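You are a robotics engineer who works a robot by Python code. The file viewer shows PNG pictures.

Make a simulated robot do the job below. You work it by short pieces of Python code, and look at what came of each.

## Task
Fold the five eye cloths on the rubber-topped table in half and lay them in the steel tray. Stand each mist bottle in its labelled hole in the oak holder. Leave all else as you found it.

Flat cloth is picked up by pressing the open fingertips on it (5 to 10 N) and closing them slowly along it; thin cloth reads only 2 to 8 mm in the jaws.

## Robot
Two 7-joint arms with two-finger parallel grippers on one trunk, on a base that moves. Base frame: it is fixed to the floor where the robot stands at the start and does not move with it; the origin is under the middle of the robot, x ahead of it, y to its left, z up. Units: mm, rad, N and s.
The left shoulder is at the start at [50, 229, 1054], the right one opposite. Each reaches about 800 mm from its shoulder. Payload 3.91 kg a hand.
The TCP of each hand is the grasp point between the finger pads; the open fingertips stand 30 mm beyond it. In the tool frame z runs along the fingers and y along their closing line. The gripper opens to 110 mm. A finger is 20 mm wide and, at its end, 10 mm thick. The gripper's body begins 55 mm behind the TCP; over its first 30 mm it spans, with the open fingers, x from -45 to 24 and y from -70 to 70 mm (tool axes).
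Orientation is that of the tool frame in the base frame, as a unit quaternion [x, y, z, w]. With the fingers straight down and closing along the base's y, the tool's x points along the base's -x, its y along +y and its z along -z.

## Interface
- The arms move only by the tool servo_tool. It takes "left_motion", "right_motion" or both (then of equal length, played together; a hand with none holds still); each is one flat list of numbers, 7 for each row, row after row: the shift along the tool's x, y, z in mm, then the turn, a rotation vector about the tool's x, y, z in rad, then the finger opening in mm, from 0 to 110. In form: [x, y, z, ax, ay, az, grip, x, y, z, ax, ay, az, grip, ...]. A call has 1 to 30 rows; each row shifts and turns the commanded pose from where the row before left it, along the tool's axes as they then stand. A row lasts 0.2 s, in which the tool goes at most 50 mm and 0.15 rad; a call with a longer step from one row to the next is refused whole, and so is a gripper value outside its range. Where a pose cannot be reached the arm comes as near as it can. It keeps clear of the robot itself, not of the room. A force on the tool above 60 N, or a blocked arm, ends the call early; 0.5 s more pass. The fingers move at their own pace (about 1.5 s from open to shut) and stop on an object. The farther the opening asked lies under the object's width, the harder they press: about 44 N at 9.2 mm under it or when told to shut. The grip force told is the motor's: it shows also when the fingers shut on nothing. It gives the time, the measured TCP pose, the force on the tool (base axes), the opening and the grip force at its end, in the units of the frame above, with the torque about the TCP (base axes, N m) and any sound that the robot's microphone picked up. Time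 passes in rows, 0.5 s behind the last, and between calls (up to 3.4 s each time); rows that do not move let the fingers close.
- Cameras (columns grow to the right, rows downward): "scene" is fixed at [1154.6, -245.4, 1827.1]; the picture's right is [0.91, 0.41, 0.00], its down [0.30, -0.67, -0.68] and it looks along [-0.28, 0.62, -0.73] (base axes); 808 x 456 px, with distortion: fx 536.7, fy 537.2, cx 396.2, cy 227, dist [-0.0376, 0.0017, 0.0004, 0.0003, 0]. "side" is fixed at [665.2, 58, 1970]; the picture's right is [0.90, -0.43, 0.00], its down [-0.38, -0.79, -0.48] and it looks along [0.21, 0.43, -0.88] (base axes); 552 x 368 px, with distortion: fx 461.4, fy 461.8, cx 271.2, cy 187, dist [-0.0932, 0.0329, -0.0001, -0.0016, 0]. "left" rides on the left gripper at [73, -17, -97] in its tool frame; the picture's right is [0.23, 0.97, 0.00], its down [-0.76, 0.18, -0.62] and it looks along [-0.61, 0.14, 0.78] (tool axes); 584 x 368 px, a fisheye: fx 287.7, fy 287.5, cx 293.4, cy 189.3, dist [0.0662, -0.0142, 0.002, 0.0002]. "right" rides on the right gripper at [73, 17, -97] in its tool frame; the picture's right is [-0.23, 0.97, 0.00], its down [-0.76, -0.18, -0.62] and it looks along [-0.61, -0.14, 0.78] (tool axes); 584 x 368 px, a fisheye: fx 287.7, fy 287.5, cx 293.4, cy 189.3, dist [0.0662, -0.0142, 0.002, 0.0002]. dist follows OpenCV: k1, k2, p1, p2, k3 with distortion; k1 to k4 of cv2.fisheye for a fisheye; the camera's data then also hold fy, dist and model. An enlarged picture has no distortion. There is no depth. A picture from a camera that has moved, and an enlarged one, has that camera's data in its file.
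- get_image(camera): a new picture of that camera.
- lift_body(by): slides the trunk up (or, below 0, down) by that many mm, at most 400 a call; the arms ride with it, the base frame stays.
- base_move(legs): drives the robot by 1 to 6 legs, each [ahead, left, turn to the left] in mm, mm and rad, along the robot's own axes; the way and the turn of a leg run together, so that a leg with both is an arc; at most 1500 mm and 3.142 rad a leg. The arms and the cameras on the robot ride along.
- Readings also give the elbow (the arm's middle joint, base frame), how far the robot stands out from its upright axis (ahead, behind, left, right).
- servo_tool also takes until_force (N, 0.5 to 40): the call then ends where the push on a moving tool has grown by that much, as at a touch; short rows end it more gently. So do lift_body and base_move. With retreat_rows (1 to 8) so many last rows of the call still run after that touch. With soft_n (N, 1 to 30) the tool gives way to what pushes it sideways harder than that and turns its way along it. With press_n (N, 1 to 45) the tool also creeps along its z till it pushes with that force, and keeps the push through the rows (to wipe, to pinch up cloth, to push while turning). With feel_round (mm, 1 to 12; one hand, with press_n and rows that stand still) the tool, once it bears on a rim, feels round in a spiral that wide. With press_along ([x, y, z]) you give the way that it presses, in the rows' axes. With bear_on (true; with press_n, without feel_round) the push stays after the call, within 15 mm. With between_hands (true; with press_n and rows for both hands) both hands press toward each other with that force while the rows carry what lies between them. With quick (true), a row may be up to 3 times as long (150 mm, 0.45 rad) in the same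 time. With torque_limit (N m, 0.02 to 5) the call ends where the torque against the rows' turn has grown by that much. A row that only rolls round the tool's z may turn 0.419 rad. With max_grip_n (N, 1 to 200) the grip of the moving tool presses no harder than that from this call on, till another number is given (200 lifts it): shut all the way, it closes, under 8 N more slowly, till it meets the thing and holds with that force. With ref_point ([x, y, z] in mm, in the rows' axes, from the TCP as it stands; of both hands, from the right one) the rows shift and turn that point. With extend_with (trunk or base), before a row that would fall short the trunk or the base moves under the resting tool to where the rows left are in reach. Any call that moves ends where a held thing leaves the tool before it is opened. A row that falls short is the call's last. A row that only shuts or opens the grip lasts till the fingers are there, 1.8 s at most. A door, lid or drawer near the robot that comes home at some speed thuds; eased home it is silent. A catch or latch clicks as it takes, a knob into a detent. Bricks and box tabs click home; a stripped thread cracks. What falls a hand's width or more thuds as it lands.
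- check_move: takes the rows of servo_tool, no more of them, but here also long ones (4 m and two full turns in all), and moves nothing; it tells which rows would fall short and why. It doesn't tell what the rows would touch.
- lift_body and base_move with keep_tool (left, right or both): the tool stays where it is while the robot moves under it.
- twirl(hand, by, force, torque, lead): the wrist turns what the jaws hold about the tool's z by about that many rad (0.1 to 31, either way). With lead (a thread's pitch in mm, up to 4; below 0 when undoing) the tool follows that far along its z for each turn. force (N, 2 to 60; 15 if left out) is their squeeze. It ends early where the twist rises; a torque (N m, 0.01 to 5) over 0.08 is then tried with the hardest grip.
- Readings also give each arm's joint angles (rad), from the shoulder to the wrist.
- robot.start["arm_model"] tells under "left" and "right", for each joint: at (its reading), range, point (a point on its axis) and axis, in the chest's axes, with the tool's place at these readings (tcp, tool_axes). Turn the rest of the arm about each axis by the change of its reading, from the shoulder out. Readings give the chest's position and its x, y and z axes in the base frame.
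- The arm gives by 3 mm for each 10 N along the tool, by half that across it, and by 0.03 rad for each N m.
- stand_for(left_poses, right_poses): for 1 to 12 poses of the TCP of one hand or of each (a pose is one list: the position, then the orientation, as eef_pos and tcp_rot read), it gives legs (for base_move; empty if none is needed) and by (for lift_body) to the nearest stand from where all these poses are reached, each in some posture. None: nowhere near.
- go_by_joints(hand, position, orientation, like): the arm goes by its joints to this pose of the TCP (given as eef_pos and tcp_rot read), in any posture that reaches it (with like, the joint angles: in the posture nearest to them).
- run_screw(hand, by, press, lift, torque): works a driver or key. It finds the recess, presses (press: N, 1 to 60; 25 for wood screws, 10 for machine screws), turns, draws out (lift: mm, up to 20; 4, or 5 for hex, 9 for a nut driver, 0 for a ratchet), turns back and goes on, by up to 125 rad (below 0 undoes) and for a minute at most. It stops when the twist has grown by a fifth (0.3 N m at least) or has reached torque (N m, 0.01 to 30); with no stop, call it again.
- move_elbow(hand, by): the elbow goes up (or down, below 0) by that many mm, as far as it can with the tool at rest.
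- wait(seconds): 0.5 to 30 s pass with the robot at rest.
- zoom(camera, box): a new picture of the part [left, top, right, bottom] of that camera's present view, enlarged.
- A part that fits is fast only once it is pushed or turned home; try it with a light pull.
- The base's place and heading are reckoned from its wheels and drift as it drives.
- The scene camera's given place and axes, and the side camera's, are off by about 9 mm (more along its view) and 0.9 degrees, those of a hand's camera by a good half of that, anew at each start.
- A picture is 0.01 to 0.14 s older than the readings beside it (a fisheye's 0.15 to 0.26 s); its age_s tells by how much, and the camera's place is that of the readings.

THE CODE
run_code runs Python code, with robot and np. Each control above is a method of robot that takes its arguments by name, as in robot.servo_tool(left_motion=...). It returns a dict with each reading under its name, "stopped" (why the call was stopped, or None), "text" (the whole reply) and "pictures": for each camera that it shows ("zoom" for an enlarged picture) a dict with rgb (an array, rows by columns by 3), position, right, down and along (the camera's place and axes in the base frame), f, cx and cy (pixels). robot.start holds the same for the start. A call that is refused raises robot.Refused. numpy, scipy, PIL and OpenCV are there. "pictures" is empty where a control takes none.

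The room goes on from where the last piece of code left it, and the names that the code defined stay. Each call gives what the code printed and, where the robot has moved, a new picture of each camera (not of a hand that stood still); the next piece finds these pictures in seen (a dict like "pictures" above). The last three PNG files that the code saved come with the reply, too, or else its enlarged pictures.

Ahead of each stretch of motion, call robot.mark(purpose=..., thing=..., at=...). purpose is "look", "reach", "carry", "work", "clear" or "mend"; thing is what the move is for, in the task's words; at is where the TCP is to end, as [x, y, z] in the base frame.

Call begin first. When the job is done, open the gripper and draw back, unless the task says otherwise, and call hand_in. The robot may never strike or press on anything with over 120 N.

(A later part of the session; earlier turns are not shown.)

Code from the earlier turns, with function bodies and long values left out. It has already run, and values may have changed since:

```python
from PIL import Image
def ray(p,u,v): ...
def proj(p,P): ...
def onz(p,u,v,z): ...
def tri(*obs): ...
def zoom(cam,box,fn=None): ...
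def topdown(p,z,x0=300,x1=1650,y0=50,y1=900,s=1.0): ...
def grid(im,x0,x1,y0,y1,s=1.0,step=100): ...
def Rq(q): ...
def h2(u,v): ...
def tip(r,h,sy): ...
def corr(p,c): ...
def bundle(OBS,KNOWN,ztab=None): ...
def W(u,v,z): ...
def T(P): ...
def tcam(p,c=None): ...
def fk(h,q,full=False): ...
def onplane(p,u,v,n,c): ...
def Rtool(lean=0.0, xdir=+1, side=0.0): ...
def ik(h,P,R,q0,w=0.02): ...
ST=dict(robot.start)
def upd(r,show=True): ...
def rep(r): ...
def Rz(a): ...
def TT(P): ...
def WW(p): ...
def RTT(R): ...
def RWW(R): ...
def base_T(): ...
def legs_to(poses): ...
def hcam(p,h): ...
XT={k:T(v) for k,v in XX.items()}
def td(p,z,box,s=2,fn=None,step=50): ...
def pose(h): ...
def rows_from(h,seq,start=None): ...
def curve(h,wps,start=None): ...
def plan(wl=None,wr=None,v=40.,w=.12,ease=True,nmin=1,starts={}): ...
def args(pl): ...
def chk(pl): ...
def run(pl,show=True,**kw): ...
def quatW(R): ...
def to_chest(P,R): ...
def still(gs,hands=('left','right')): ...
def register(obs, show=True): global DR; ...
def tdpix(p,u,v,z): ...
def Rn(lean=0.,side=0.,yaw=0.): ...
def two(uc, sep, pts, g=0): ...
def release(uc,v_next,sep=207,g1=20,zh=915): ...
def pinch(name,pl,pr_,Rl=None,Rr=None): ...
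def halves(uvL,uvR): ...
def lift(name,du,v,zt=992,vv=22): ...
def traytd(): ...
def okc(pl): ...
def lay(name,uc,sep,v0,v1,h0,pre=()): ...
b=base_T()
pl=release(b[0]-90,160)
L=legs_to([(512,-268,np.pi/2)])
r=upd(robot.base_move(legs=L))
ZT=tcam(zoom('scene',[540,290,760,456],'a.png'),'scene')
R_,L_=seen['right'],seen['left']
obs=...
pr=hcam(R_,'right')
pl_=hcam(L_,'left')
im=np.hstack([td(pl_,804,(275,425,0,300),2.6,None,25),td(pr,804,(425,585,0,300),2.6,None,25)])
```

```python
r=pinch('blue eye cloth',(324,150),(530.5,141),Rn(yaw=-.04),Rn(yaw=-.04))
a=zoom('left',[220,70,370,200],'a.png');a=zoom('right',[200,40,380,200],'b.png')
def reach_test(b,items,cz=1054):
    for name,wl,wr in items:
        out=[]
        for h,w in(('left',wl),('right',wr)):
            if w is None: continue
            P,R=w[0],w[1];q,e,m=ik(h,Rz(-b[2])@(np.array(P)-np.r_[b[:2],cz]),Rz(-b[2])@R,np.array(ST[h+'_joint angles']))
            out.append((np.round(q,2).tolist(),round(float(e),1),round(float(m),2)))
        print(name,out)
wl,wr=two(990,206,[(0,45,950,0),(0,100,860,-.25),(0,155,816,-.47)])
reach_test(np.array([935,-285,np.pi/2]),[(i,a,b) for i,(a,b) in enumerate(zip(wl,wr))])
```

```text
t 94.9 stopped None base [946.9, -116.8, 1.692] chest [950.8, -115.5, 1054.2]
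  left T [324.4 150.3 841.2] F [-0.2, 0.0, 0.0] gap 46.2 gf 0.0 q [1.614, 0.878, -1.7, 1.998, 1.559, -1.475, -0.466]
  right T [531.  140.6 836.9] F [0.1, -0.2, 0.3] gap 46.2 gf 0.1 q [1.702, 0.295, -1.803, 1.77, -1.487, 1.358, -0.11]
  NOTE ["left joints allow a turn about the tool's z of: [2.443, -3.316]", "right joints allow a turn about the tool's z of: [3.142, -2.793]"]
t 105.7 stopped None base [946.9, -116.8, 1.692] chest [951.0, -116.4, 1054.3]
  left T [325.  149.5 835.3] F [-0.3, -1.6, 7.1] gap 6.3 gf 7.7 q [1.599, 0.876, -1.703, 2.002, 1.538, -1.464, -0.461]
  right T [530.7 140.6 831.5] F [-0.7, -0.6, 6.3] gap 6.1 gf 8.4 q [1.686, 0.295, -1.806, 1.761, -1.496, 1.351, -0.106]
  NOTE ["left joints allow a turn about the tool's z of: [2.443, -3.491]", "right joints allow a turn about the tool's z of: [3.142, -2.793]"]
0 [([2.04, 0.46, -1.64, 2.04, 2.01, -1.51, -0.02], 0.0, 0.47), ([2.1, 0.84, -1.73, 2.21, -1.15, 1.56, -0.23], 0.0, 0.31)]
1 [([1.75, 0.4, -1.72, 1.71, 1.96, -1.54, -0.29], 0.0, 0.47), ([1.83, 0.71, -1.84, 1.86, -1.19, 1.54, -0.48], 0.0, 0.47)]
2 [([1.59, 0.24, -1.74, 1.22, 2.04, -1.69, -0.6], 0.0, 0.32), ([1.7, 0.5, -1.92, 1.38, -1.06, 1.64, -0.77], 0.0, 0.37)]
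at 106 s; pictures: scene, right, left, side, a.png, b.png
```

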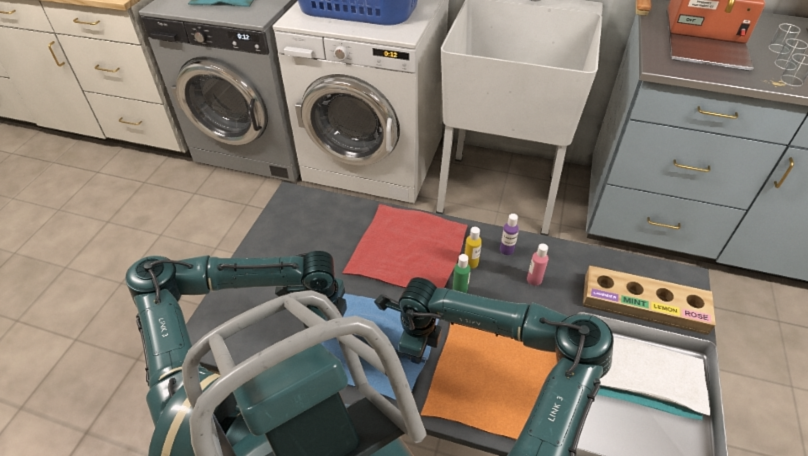

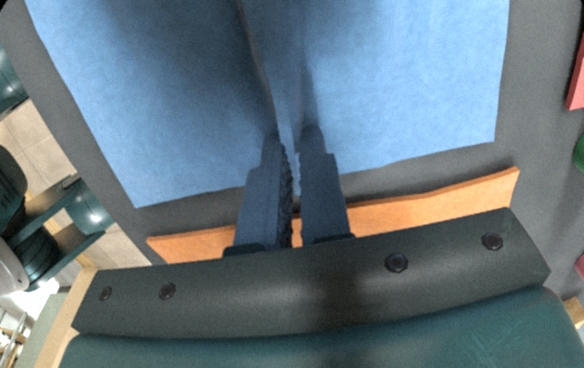

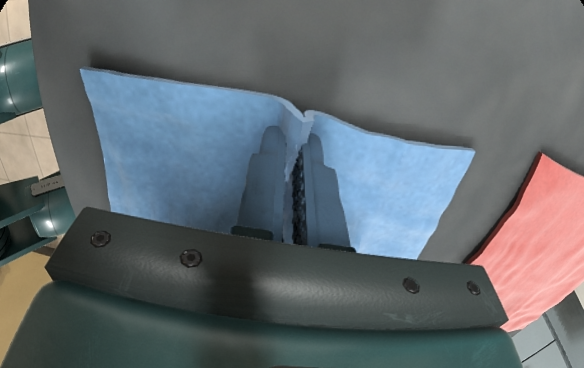

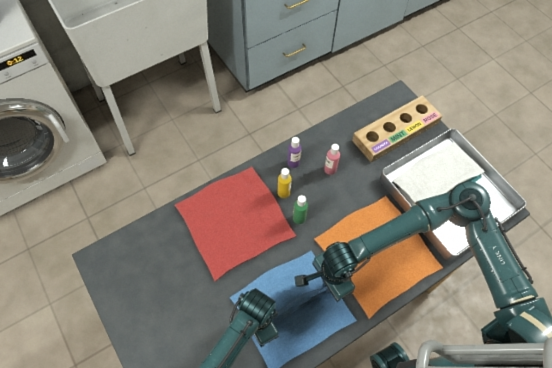

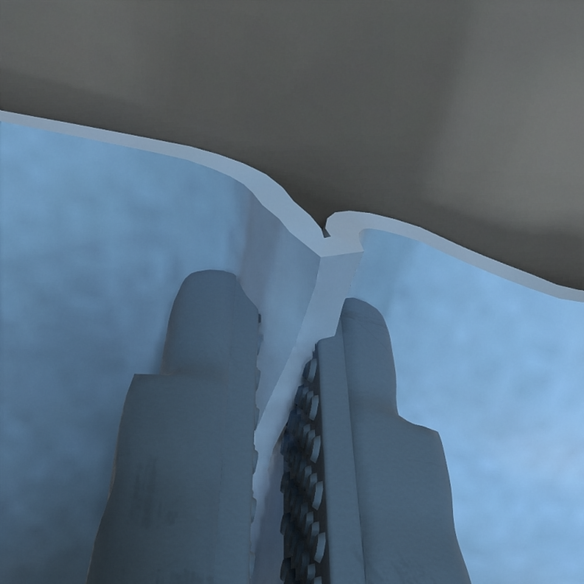

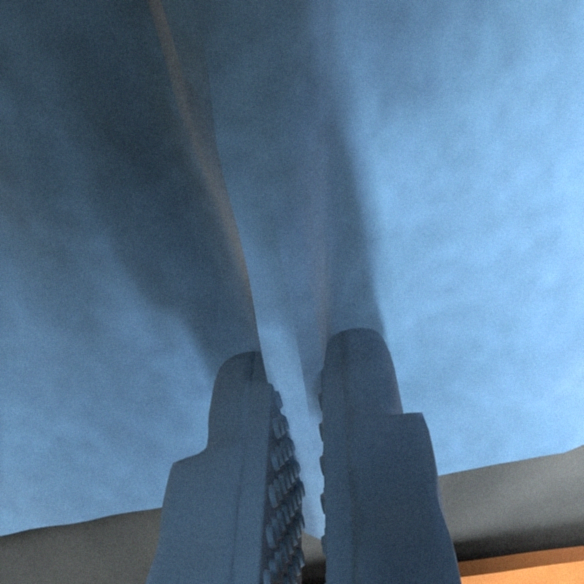

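```python
halves([(80,69),(475,151)],[(134,208),(494,141)])
SEP=lift('blue eye cloth',125,120);print(SEP)
a=zoom('scene',[300,240,520,400],'a.png')
if min(ST['left_finger_gap'],ST['right_finger_gap'])>2.5:
    L=legs_to([(935,-285,np.pi/2)]);print(L)
    robot.mark(purpose='carry',thing='blue eye cloth',at=WW([885,165,845]).tolist())
    r=upd(robot.base_move(legs=L));print(base_T(),r['stands out'])
```

```text
left [array([ -28.2, -110.6]), array([-20.2, 107.8])]
right [array([  14.7, -109.1]), array([ 24.1, 109.7])]
t 109.0 stopped None base [946.9, -116.8, 1.692] chest [950.7, -115.6, 1054.1]
  left T [ 449.2  120.6 1021.6] F [0.2, 0.3, 0.1] gap 5.9 gf 6.1 q [1.939, 0.487, -1.485, 1.834, 1.958, -1.726, -0.157]
  right T [ 656.1  120.1 1017.2] F [-0.2, 0.0, -0.5] gap 5.9 gf 7.5 q [1.988, 0.693, -1.56, 1.916, -1.173, 1.723, -0.34]
  NOTE ["left joints allow a turn about the tool's z of: [2.793, -3.84]", "right joints allow a turn about the tool's z of: [3.84, -2.618]"]
205.87384486621906
[[-13.838068615777601, -429.9760517205419, 0.024434704632258608]]
t 113.3 stopped None base [1359.9, -72.7, 1.722] chest [1363.0, -71.3, 1054.0]
  left T [ 852.1  103.2 1021.5] F [0.1, 0.0, 0.2] gap 5.9 gf 6.9 q [1.937, 0.49, -1.485, 1.834, 1.957, -1.726, -0.159]
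  right T [1058.7  108.3 1017.2] F [-0.2, -0.1, -0.2] gap 5.9 gf 7.0 q [1.986, 0.691, -1.56, 1.916, -1.173, 1.721, -0.339]
[ 920.3 -282.2    1.6] [450.0, 300.0, 410.0, 470.0]
at 113 s; pictures: scene, right, left, side, a.png
```

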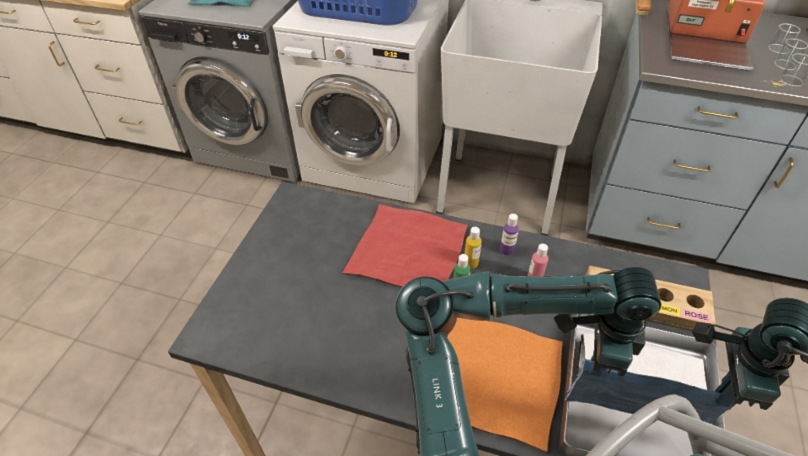

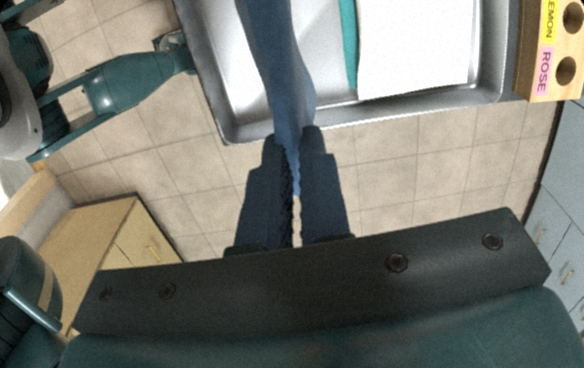

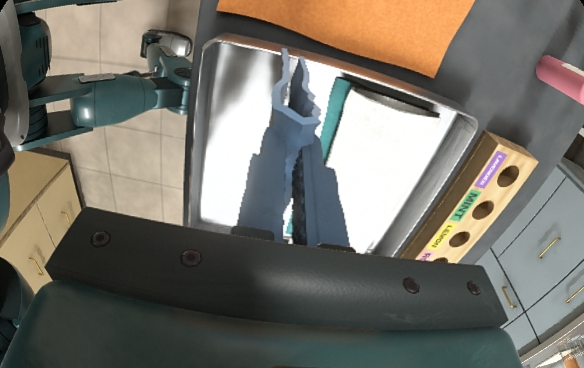

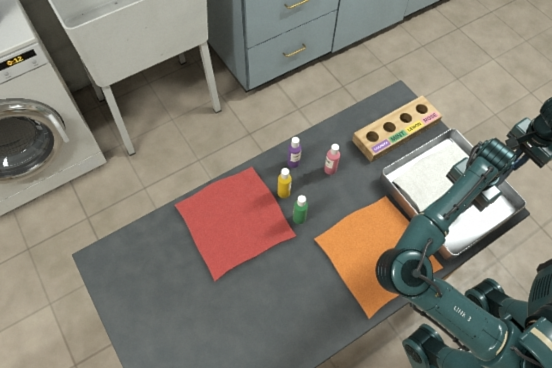

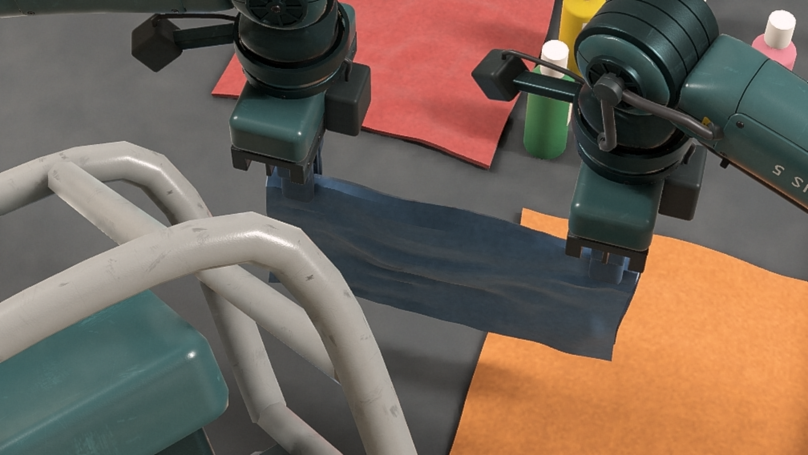

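```python
R_,L_=seen['right'],seen['left']
obs=[('right',R_,(566,71),XT['hole_rose']),('left',L_,(508,177),XT['hole_lav']),('left',L_,(483,210),XT['hole_mint']),('left',L_,(433,77),XT['or_b']),('left',L_,(217,10),XT['or_c'])]
register(obs)
traytd()
a=zoom('left',[310,55,460,150],'b.png')
for h in('left','right'): print(pose(h)[0])
```

```text
DR [30.2 13.6] -1.2671333100379878 res [-0.5 -0.8  0.7  1.4 -0.1  0.9 -0.1 -0.9  0.  -0.4] base [ 925.8 -279.2] 90.19619901148978
[ 858.4  106.4 1021.5]
[1065.   111.1 1017.2]
at 116 s; pictures: a.png, b.png
```

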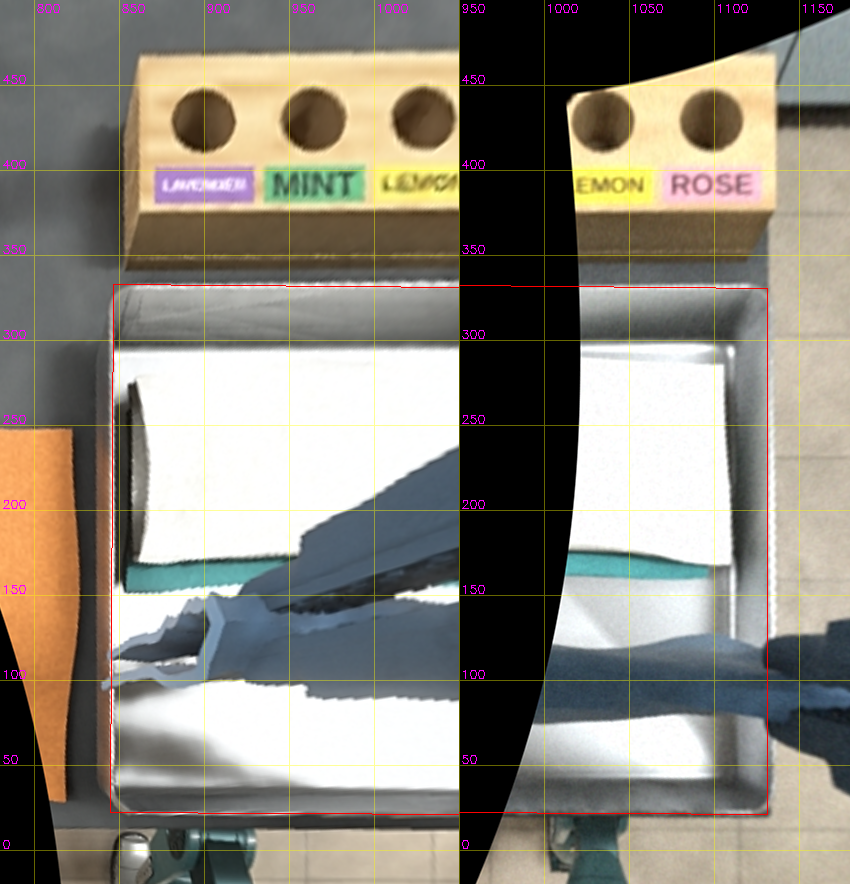

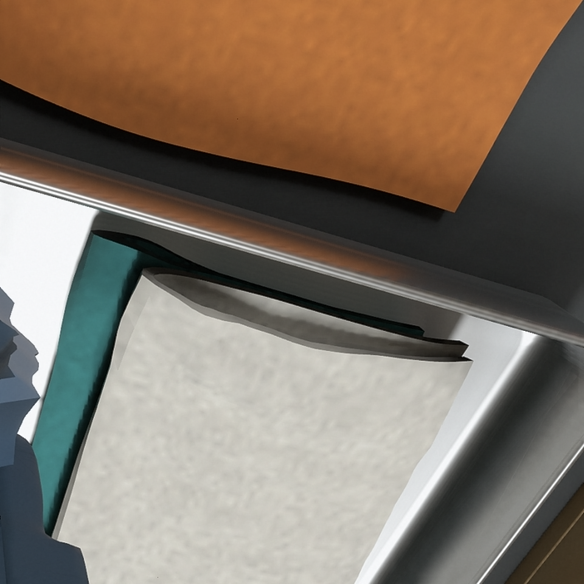

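```python
pl_=hcam(L_,'left')
for uv in((284,48),(300,60)): print([onz(pl_,*uv,z) for z in(870,880)])
ZC=tcam(zoom('scene',[550,330,750,456],'a.png'),'scene');ZD=tcam(zoom('side',[420,130,552,250],'b.png'),'side')
for h in('left','right'): print(h,[proj(ZC,TT(tip(ST,h,s)))[0] for s in(-13,)])
```

```text
[array([834.7,  96.3, 870. ]), array([832.7,  96.1, 880. ])]
[array([841.3, 112. , 870. ]), array([839.1, 111.2, 880. ])]
left [array([200.7, 159.1])]
right [array([655.1, 271. ])]
at 116 s; pictures: a.png, b.png
```

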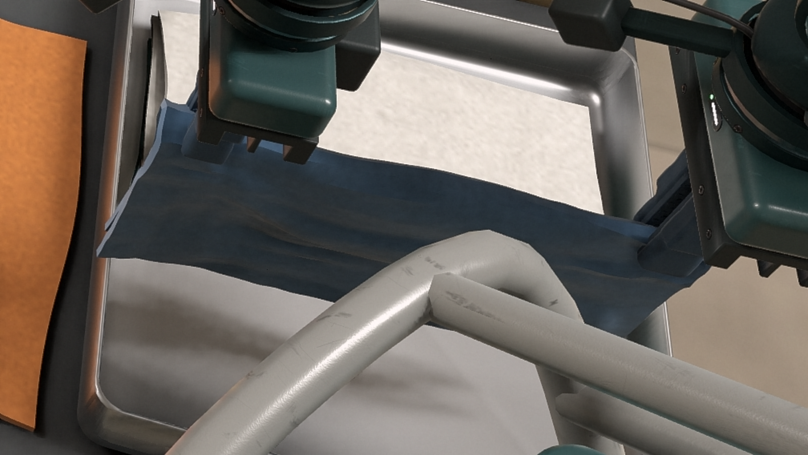

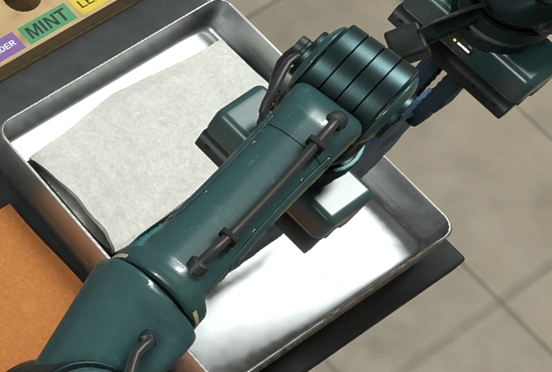

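```python
def lay(name,uc,sep,v0,v1,h0,pre=(),hend=13,lean=.47):
    sg=1 if v0>v1 else -1   # +1: toward the robot
    f=lambda a:v0+(v1-v0)*a
    pts_=list(pre)+[(0,v0,h0+150,0),(0,v0,h0+127,0),(0,f(.05),h0+113,.06*lean*sg),(0,f(.29),h0+89,.26*lean*sg),(0,f(.59),h0+58,.53*lean*sg),(0,f(.86),h0+hend+15,.83*lean*sg),(0,v1,h0+hend,lean*sg)]
    wl,wr=two(uc,sep,pts_);pl=plan(wl,wr,v=14);print(len(pl['left']))
    if not okc(pl): return None
    robot.mark(purpose='carry',thing=name,at=WW(wl[-1][0]).tolist())
    return run(pl)
r=lay('blue eye cloth',989,SEP,43,154,803,pre=[(-3,55,980,0)],hend=21)
a=zoom('left',[200,40,400,200],'a.png');a=zoom('right',[150,0,450,220],'b.png');a=zoom('side',[390,130,530,260],'c.png')
```

```text
22
CHECK every row is in reach
t 120.4 stopped None base [1360.1, -72.7, 1.722] chest [1363.4, -71.3, 1054.1]
  left T [886.2 166.6 853. ] F [0.8, -0.1, 0.2] gap 5.7 gf 5.3 q [1.552, 0.248, -1.642, 1.264, 1.97, -1.737, -0.538]
  right T [1092.2  167.5  848.3] F [-0.4, 0.4, 0.3] gap 5.7 gf 6.8 q [1.6, 0.562, -1.733, 1.429, -1.166, 1.735, -0.7]
  NOTE ["left joints allow a turn about the tool's z of: [2.443, -3.84]", "right joints allow a turn about the tool's z of: [4.014, -2.269]"]
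at 120 s; pictures: scene, right, left, side, a.png, b.png, c.png
```

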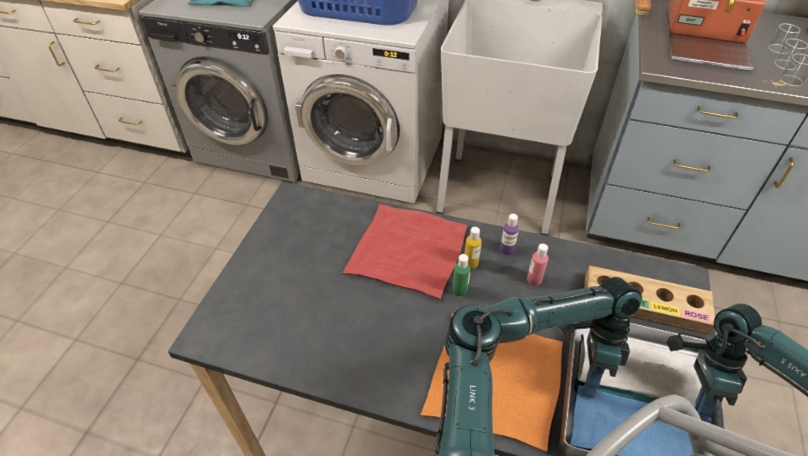

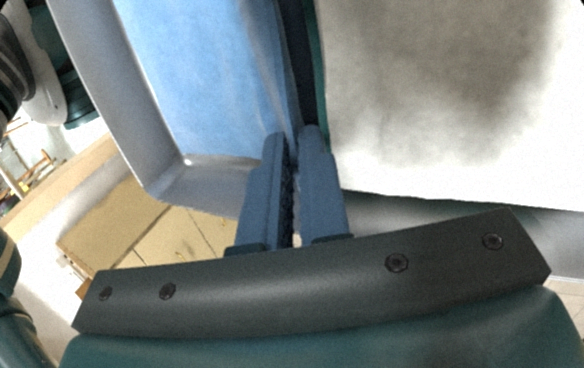

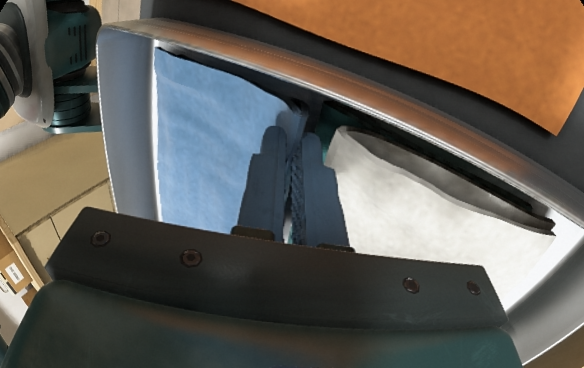

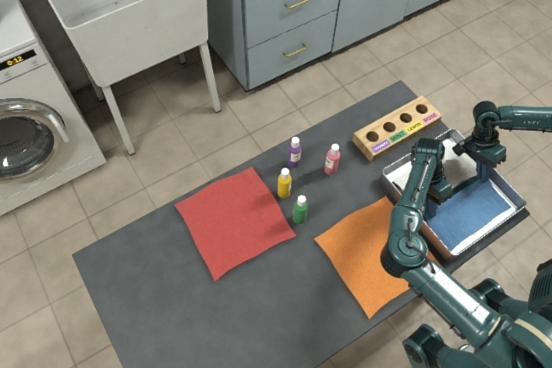

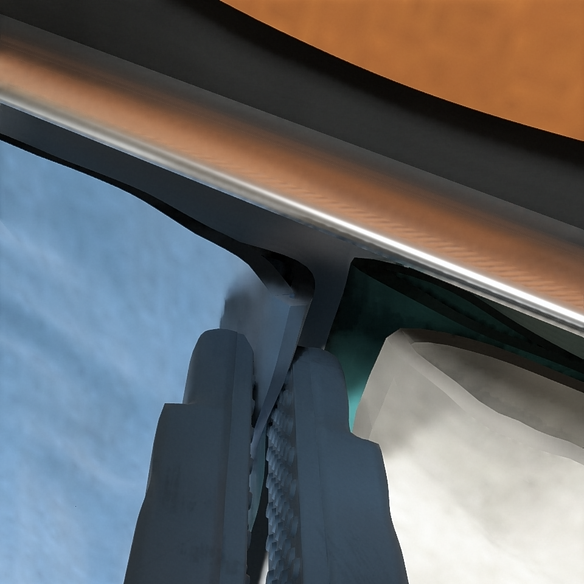

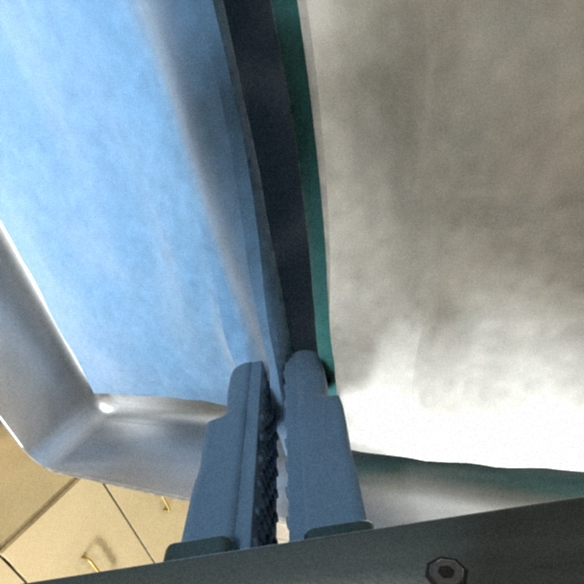

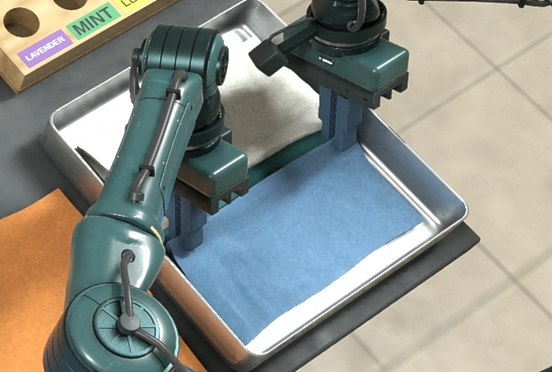

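```python
b=base_T()
pl=release(b[0],200,sep=196,g1=18,zh=945);chk(pl)
robot.mark(purpose='clear',thing='blue eye cloth',at=WW([b[0]-98,200,947]).tolist())
r=run(pl)
a=zoom('right',[0,0,200,260],'a.png');BR=hcam(a,'right');a=zoom('left',[0,0,200,260],'b.png');BL=hcam(a,'left');a=zoom('side',[380,130,552,368],'c.png');BS=tcam(a,'side')
```

```text
CHECK every row is in reach
t 122.8 stopped None base [1360.1, -72.7, 1.722] chest [1363.4, -71.2, 1054.3]
  left T [828.1 201.2 946.9] F [0.1, 0.4, -0.2] gap 47.0 gf 0.1 q [1.799, 0.489, -1.623, 1.587, 1.773, -1.628, -0.478]
  right T [1023.9  200.1  943.3] F [0.1, -0.1, -0.2] gap 47.2 gf 0.1 q [1.824, 0.478, -1.667, 1.595, -1.351, 1.59, -0.459]
  NOTE ["left joints allow a turn about the tool's z of: [2.443, -3.84]", "right joints allow a turn about the tool's z of: [3.84, -2.443]"]
at 123 s; pictures: scene, right, left, side, a.png, b.png, c.png
```

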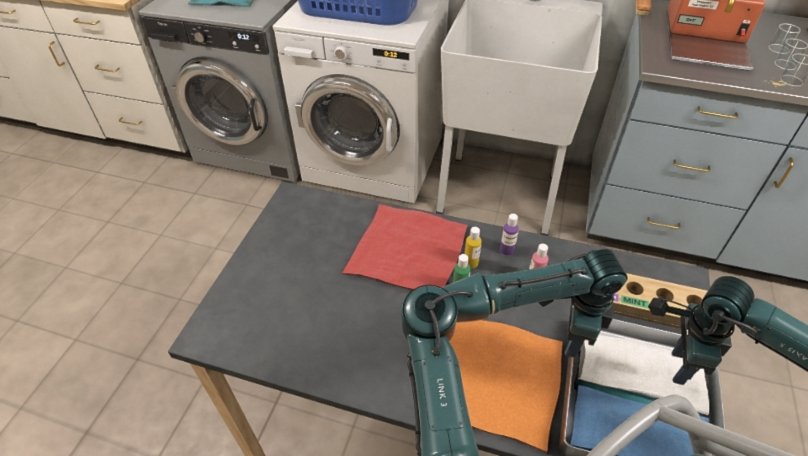

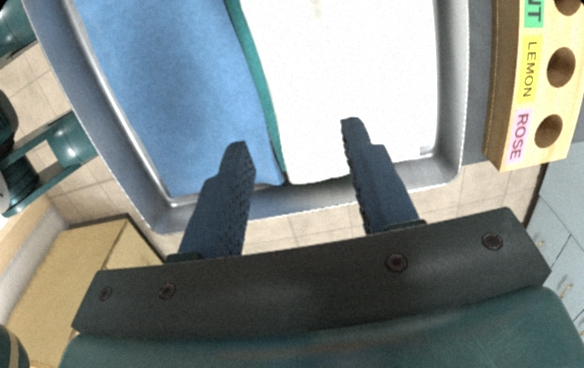

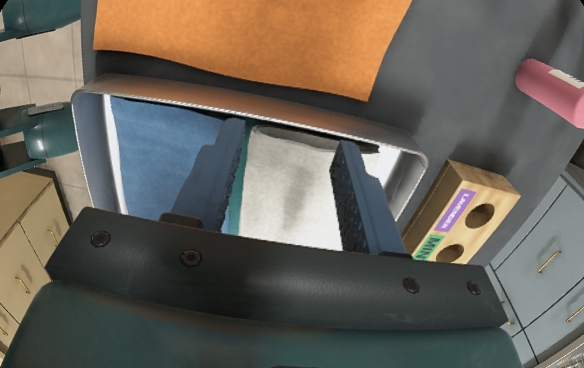

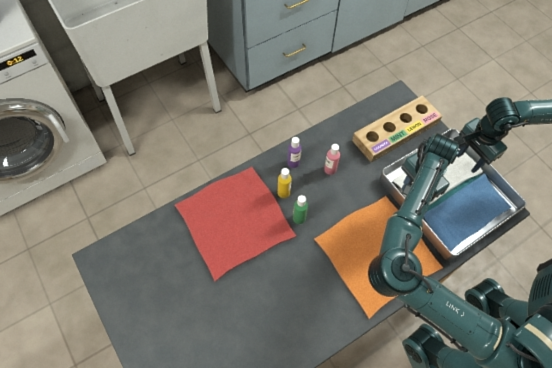

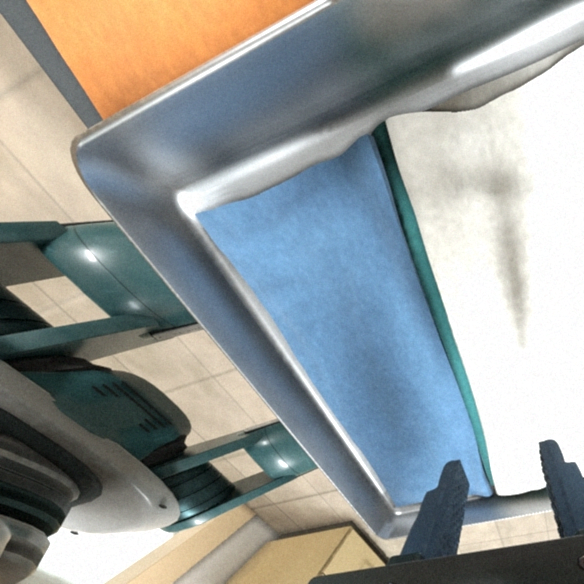

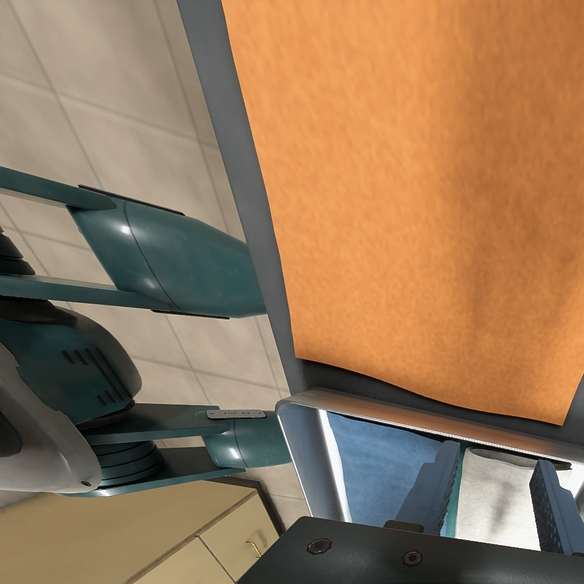

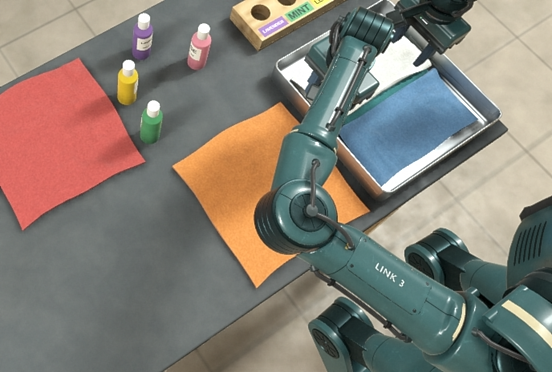

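```python
b=base_T();print(b)
def rel(P): return np.r_[(Rz(-b[2])@(P-np.r_[b[:2],0]))]
for n,a,c in(('vents',(131,404),(95,378)),('dot',(162,506),(86,484)),('right knee',(205,497),(130,468)),('boxcorner',(186,437),(135,400))):
    X,e=tri((BR,*a),(BL,*c));print(n,rel(X),e)
for n,uv in(('Lknee',(328,338)),('Lknee top',(340,305)),('Rknee',(422,265)),('Rknee top',(440,232)),('chest vents',(530,235))):
    o,d=ray(BS,*uv);print(n,[rel(o+d*(z-o[2])/d[2]) for z in(500,600,700,800,900,1000)])
```

```text
[ 926.  -279.2    1.6]
vents [-13.   -7.9 715.2] [3.8, 3.8]
dot [ -25.8 -127.7  786.4] [2.2, 2.2]
right knee [ -68.9 -155.8  716.3] [0.8, 0.8]
boxcorner [-74.8 -67.2 653.6] [0.1, 0.1]
Lknee [array([166.8, 201.5, 500. ]), array([170.5, 235.7, 600. ]), array([174.3, 270. , 700. ]), array([178.1, 304.2, 800. ]), array([181.8, 338.5, 900. ]), array([ 185.6,  372.7, 1000. ])]
Lknee top [array([202.7, 137.4, 500. ]), array([204., 176., 600.]), array([205.4, 214.6, 700. ]), array([206.7, 253.2, 800. ]), array([208. , 291.8, 900. ]), array([ 209.3,  330.4, 1000. ])]
Rknee [array([171.4, -65.3, 500. ]), array([174.9, -12.9, 600. ]), array([178.3,  39.6, 700. ]), array([181.8,  92. , 800. ]), array([185.2, 144.4, 900. ]), array([ 188.7,  196.9, 1000. ])]
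Rknee top [array([ 202.4, -150.1,  500. ]), array([203.7, -91.9, 600. ]), array([205.1, -33.7, 700. ]), array([206.4,  24.6, 800. ]), array([207.7,  82.8, 900. ]), array([ 209.1,  141. , 1000. ])]
chest vents [array([  92.4, -310.4,  500. ]), array([ 101.3, -241.2,  600. ]), array([ 110.1, -172.1,  700. ]), array([ 118.9, -102.9,  800. ]), array([127.8, -33.7, 900. ]), array([ 136.6,   35.4, 1000. ])]
at 123 s; pictures: none, as the robot has not moved
```

```python
L=legs_to([(470,-245,np.pi/2),(418,-178,np.pi/2)]);print(L)
robot.mark(purpose='reach',thing='red eye cloth',at=WW([324,442,835]).tolist())
r=upd(robot.base_move(legs=L));print(base_T(),r['stands out'])
```

```text
[[34.974022192296864, 455.8935369458774, -0.0034243187396547636], [66.99999999999999, 52.000000000000014, 0.0]]
t 128.3 stopped None base [850.7, -46.6, 1.721] chest [846.5, -45.2, 1054.1]
  left T [322.8 303.3 946.8] F [-0.2, -0.1, -0.1] gap 47.0 gf 0.1 q [1.798, 0.487, -1.623, 1.581, 1.777, -1.63, -0.48]
  right T [518.3 300.8 943.3] F [-0.1, -0.1, 0.1] gap 47.2 gf 0.0 q [1.824, 0.48, -1.667, 1.595, -1.349, 1.59, -0.461]
[ 425.9 -178.4    1.6] [540.0, 300.0, 420.0, 420.0]
at 128 s; pictures: scene, right, left, side
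```

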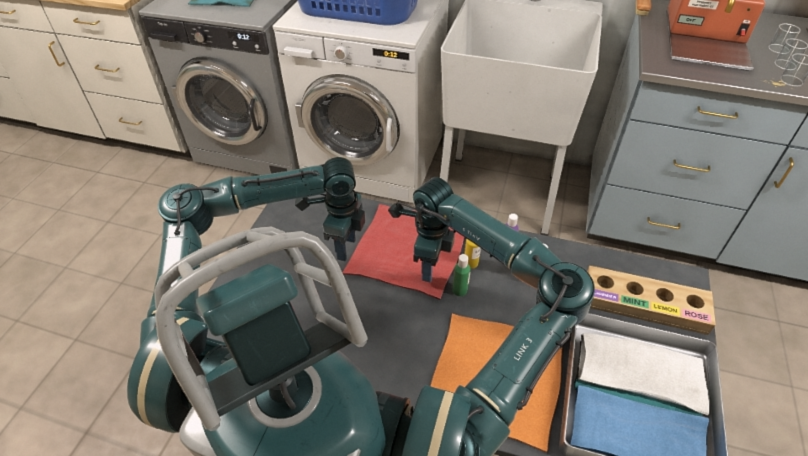

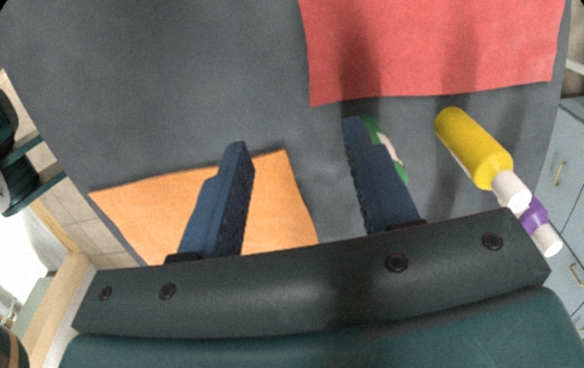

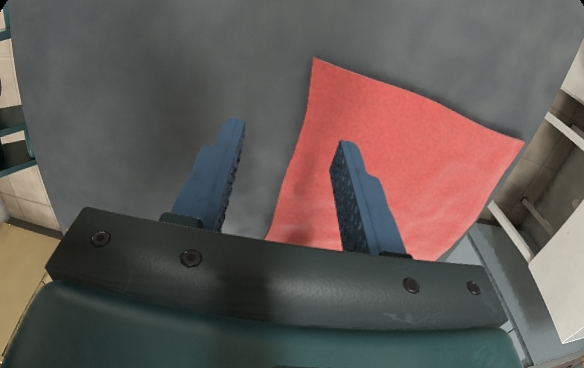

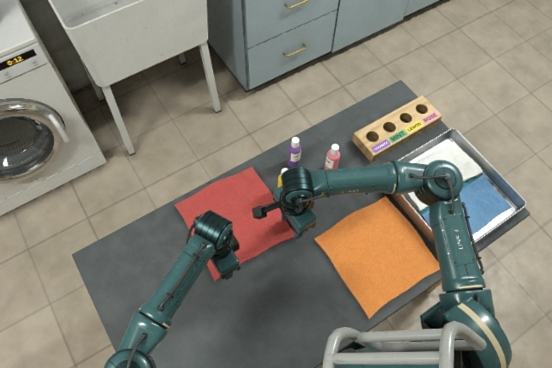

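```python
R_,L_=seen['right'],seen['left']
obs=[('right',R_,(311,107),XT['red_c']),('right',R_,(551,80),XT['red_b']),('right',R_,(89,192),XT['or_d']),('right',R_,(285,150),XT['or_a']),('left',L_,(314,57),XT['red_d']),('left',L_,(524,142),XT['red_a'])]
register(obs)
pr=hcam(R_,'right');pl_=hcam(L_,'left')
im=np.hstack([td(pl_,804,(275,425,290,590),2.6,None,25),td(pr,804,(425,625,290,590),2.6,None,25)]);Image.fromarray(im).save('c.png')
for (h,p,uv,X) in obs: print(h,onz(hcam(p,h),*uv,804))
print('lemon cap',onz(pr,519,199,919),XT['cap_lemon'])
for h in('left','right'): print(pose(h)[0])
ZT=tcam(zoom('scene',[540,290,760,456],'a.png'),'scene')
Rr=Rn(yaw=-.04)
chk(plan(wl=[([324,430,900],Rr,46),([324,443,865],Rr,46),([324,443,833],Rr,46),([324,443,960],Rr,46)],wr=[([515,420,900],Rr,46),([519,434,861],Rr,46),([519,434,829],Rr,46),([519,434,960],Rr,46)],v=30))
```

```text
DR [22.9 11.6] -1.662326176247864 res [ 1.4 -0.3 -0.  -1.1 -1.1  1.7  0.8  0.1 -0.2  0.4 -0.7 -0.6] base [ 417.4 -183.1] 89.74371036576682
right [542.7 305.4 804. ]
right [553.3 556.  804. ]
right [571.3  22.7 804. ]
right [579.7 272.2 804. ]
left [292.5 314.7 804. ]
left [306.1 566.3 804. ]
lemon cap [582.9 435.3 919. ] [587.3 439.6 919.3]
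[317.6 299.2 946.8]
[513.  295.5 943.3]
CHECK every row is in reach
at 128 s; pictures: scene, side, c.png, a.png
```

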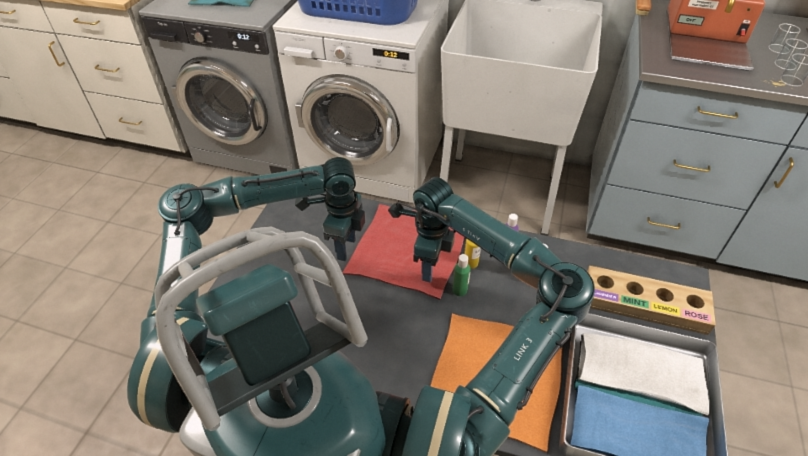

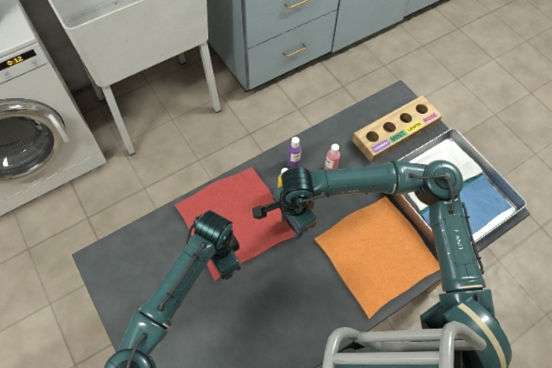

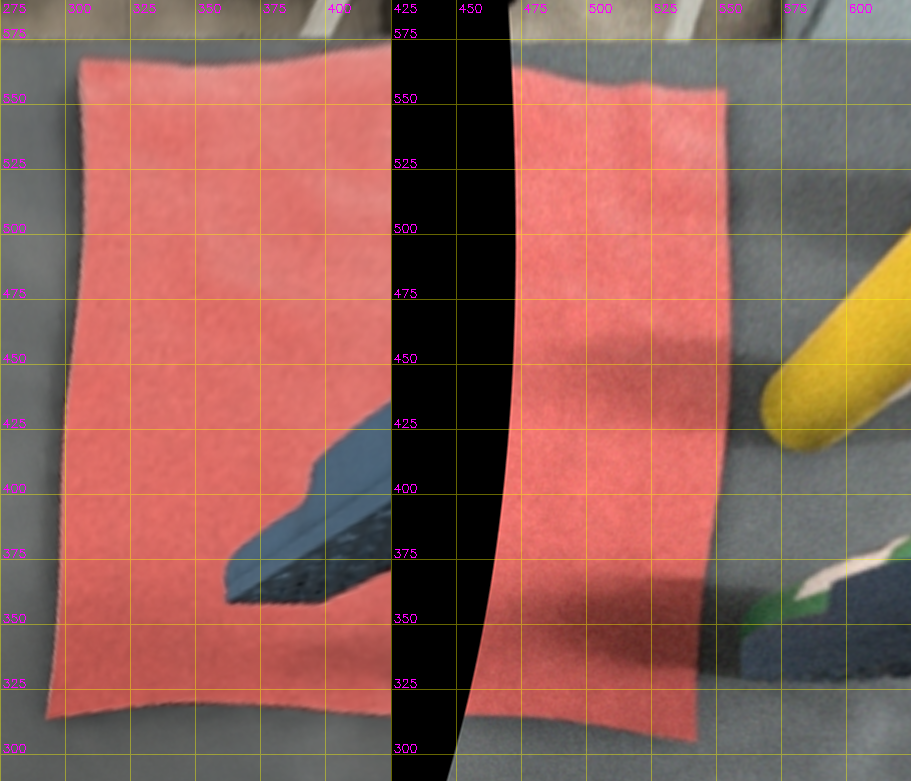

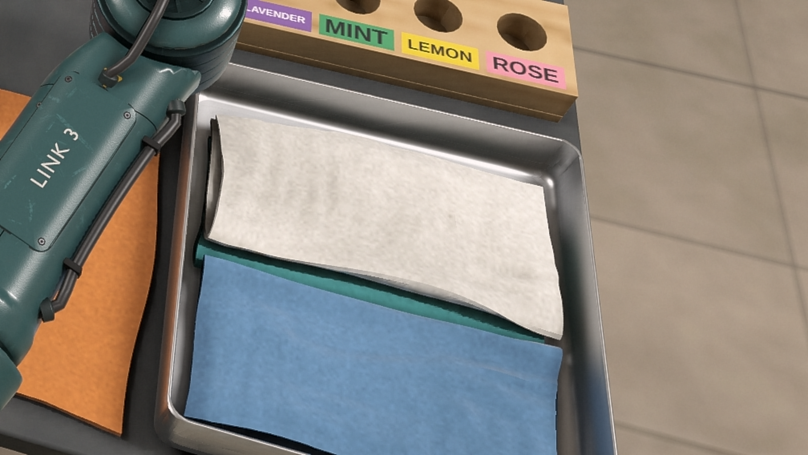

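```python
robot.mark(purpose='reach',thing='red eye cloth',at=WW([325,441,835]).tolist())
r=run(plan(wl=[([323,410,925],Rr,46),([325,441,882],Rr,46)],wr=[([512,403,921],Rr,46),([514,433.5,878],Rr,46)],v=28))
ZC=tcam(zoom('scene',[410,190,544,300],'a.png'),'scene');ZD=tcam(zoom('side',[240,130,340,230],'b.png'),'side')
P,R=pose('right');print([proj(ZC,P+R@np.array(x))[0] for x in([-45,-17,-55],[-45,-17,-95],[0,-28,30])],proj(ZC,XT['cap_lemon']))
```

```text
t 130.2 stopped None base [850.4, -46.3, 1.721] chest [846.3, -45.1, 1054.1]
  left T [324.9 441.7 881.7] F [0.4, -0.4, 0.2] gap 47.0 gf 0.0 q [1.621, 0.099, -1.63, 0.675, 1.646, -1.58, -1.031]
  right T [514.  433.8 877.9] F [0.0, -0.2, -0.1] gap 47.2 gf 0.1 q [1.644, 0.14, -1.703, 0.761, -1.429, 1.539, -0.927]
  NOTE ["left joints allow a turn about the tool's z of: [1.92, -4.014]", "right joints allow a turn about the tool's z of: [4.014, -2.094]"]
[array([338.6, 166.1]), array([344.1, 115.8]), array([248.1, 260.1])] [[396.3 162.6]]
at 130 s; pictures: scene, right, left, side, a.png, b.png
```

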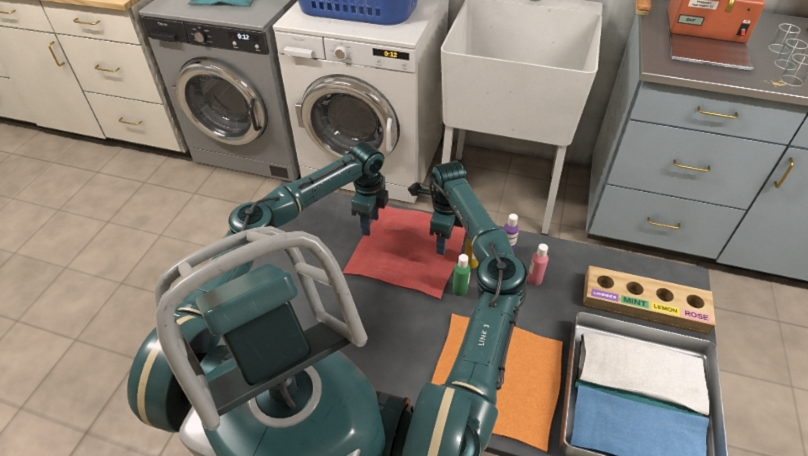

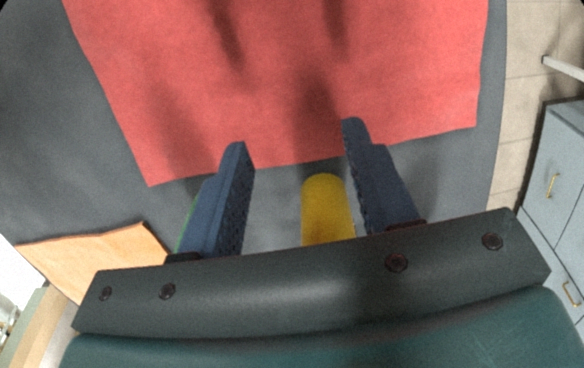

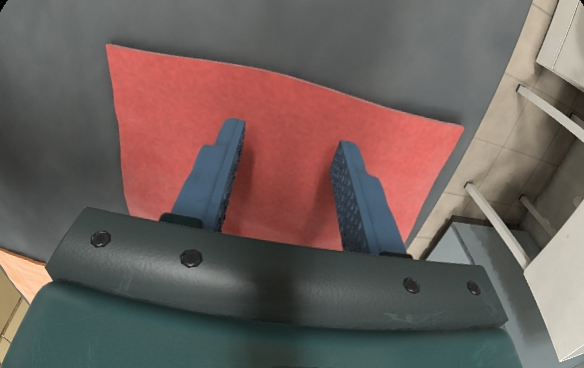

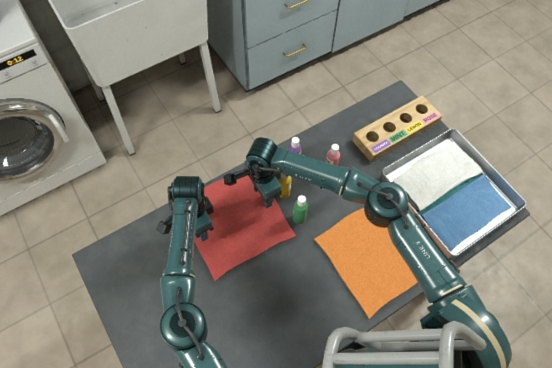

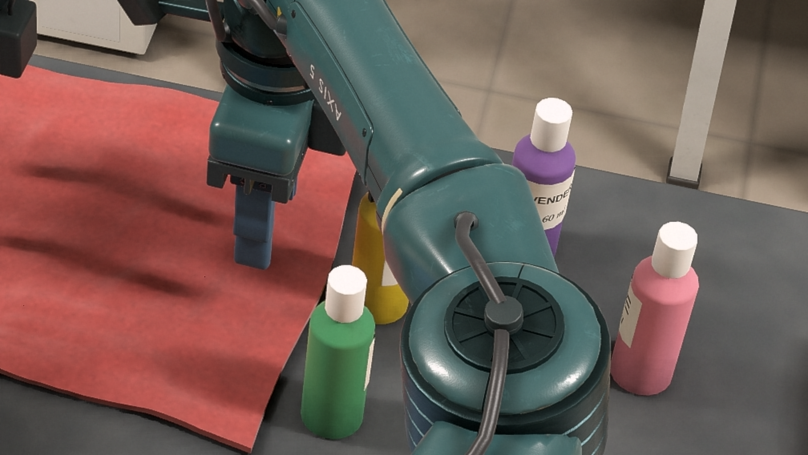

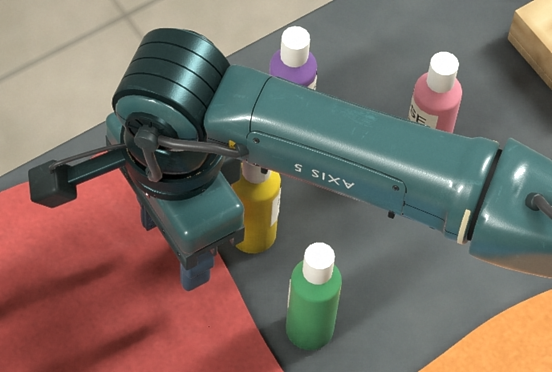

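```python
r=pinch('red eye cloth',(325,441),(513.5,433.5),Rr,Rr)
a=zoom('left',[220,70,370,200],'a.png');a=zoom('right',[200,40,380,200],'b.png');a=zoom('scene',[410,190,544,300],'c.png')
```

```text
t 131.4 stopped None base [850.4, -46.3, 1.721] chest [846.3, -45.2, 1055.0]
  left T [325.  441.  841.1] F [-0.1, -0.1, 0.2] gap 47.0 gf 0.0 q [1.566, 0.11, -1.677, 0.698, 1.655, -1.492, -1.011]
  right T [513.7 433.4 837.2] F [0.2, 0.0, 0.0] gap 47.2 gf 0.1 q [1.578, 0.138, -1.723, 0.759, -1.456, 1.471, -0.918]
  NOTE ["left joints allow a turn about the tool's z of: [1.92, -4.014]", "right joints allow a turn about the tool's z of: [3.84, -2.094]"]
t 137.3 stopped None base [850.3, -46.3, 1.721] chest [846.4, -46.3, 1055.0]
  left T [325.6 440.5 833.9] F [0.0, -1.5, 7.3] gap 4.2 gf 44.1 q [1.55, 0.108, -1.674, 0.696, 1.641, -1.48, -1.016]
  right T [513.4 433.  831.4] F [-0.4, -0.8, 6.4] gap 4.2 gf 44.0 q [1.567, 0.14, -1.724, 0.764, -1.461, 1.456, -0.913]
  NOTE ["left joints allow a turn about the tool's z of: [1.92, -4.014]", "right joints allow a turn about the tool's z of: [3.84, -2.094]"]
at 137 s; pictures: scene, right, left, side, a.png, b.png, c.png
```

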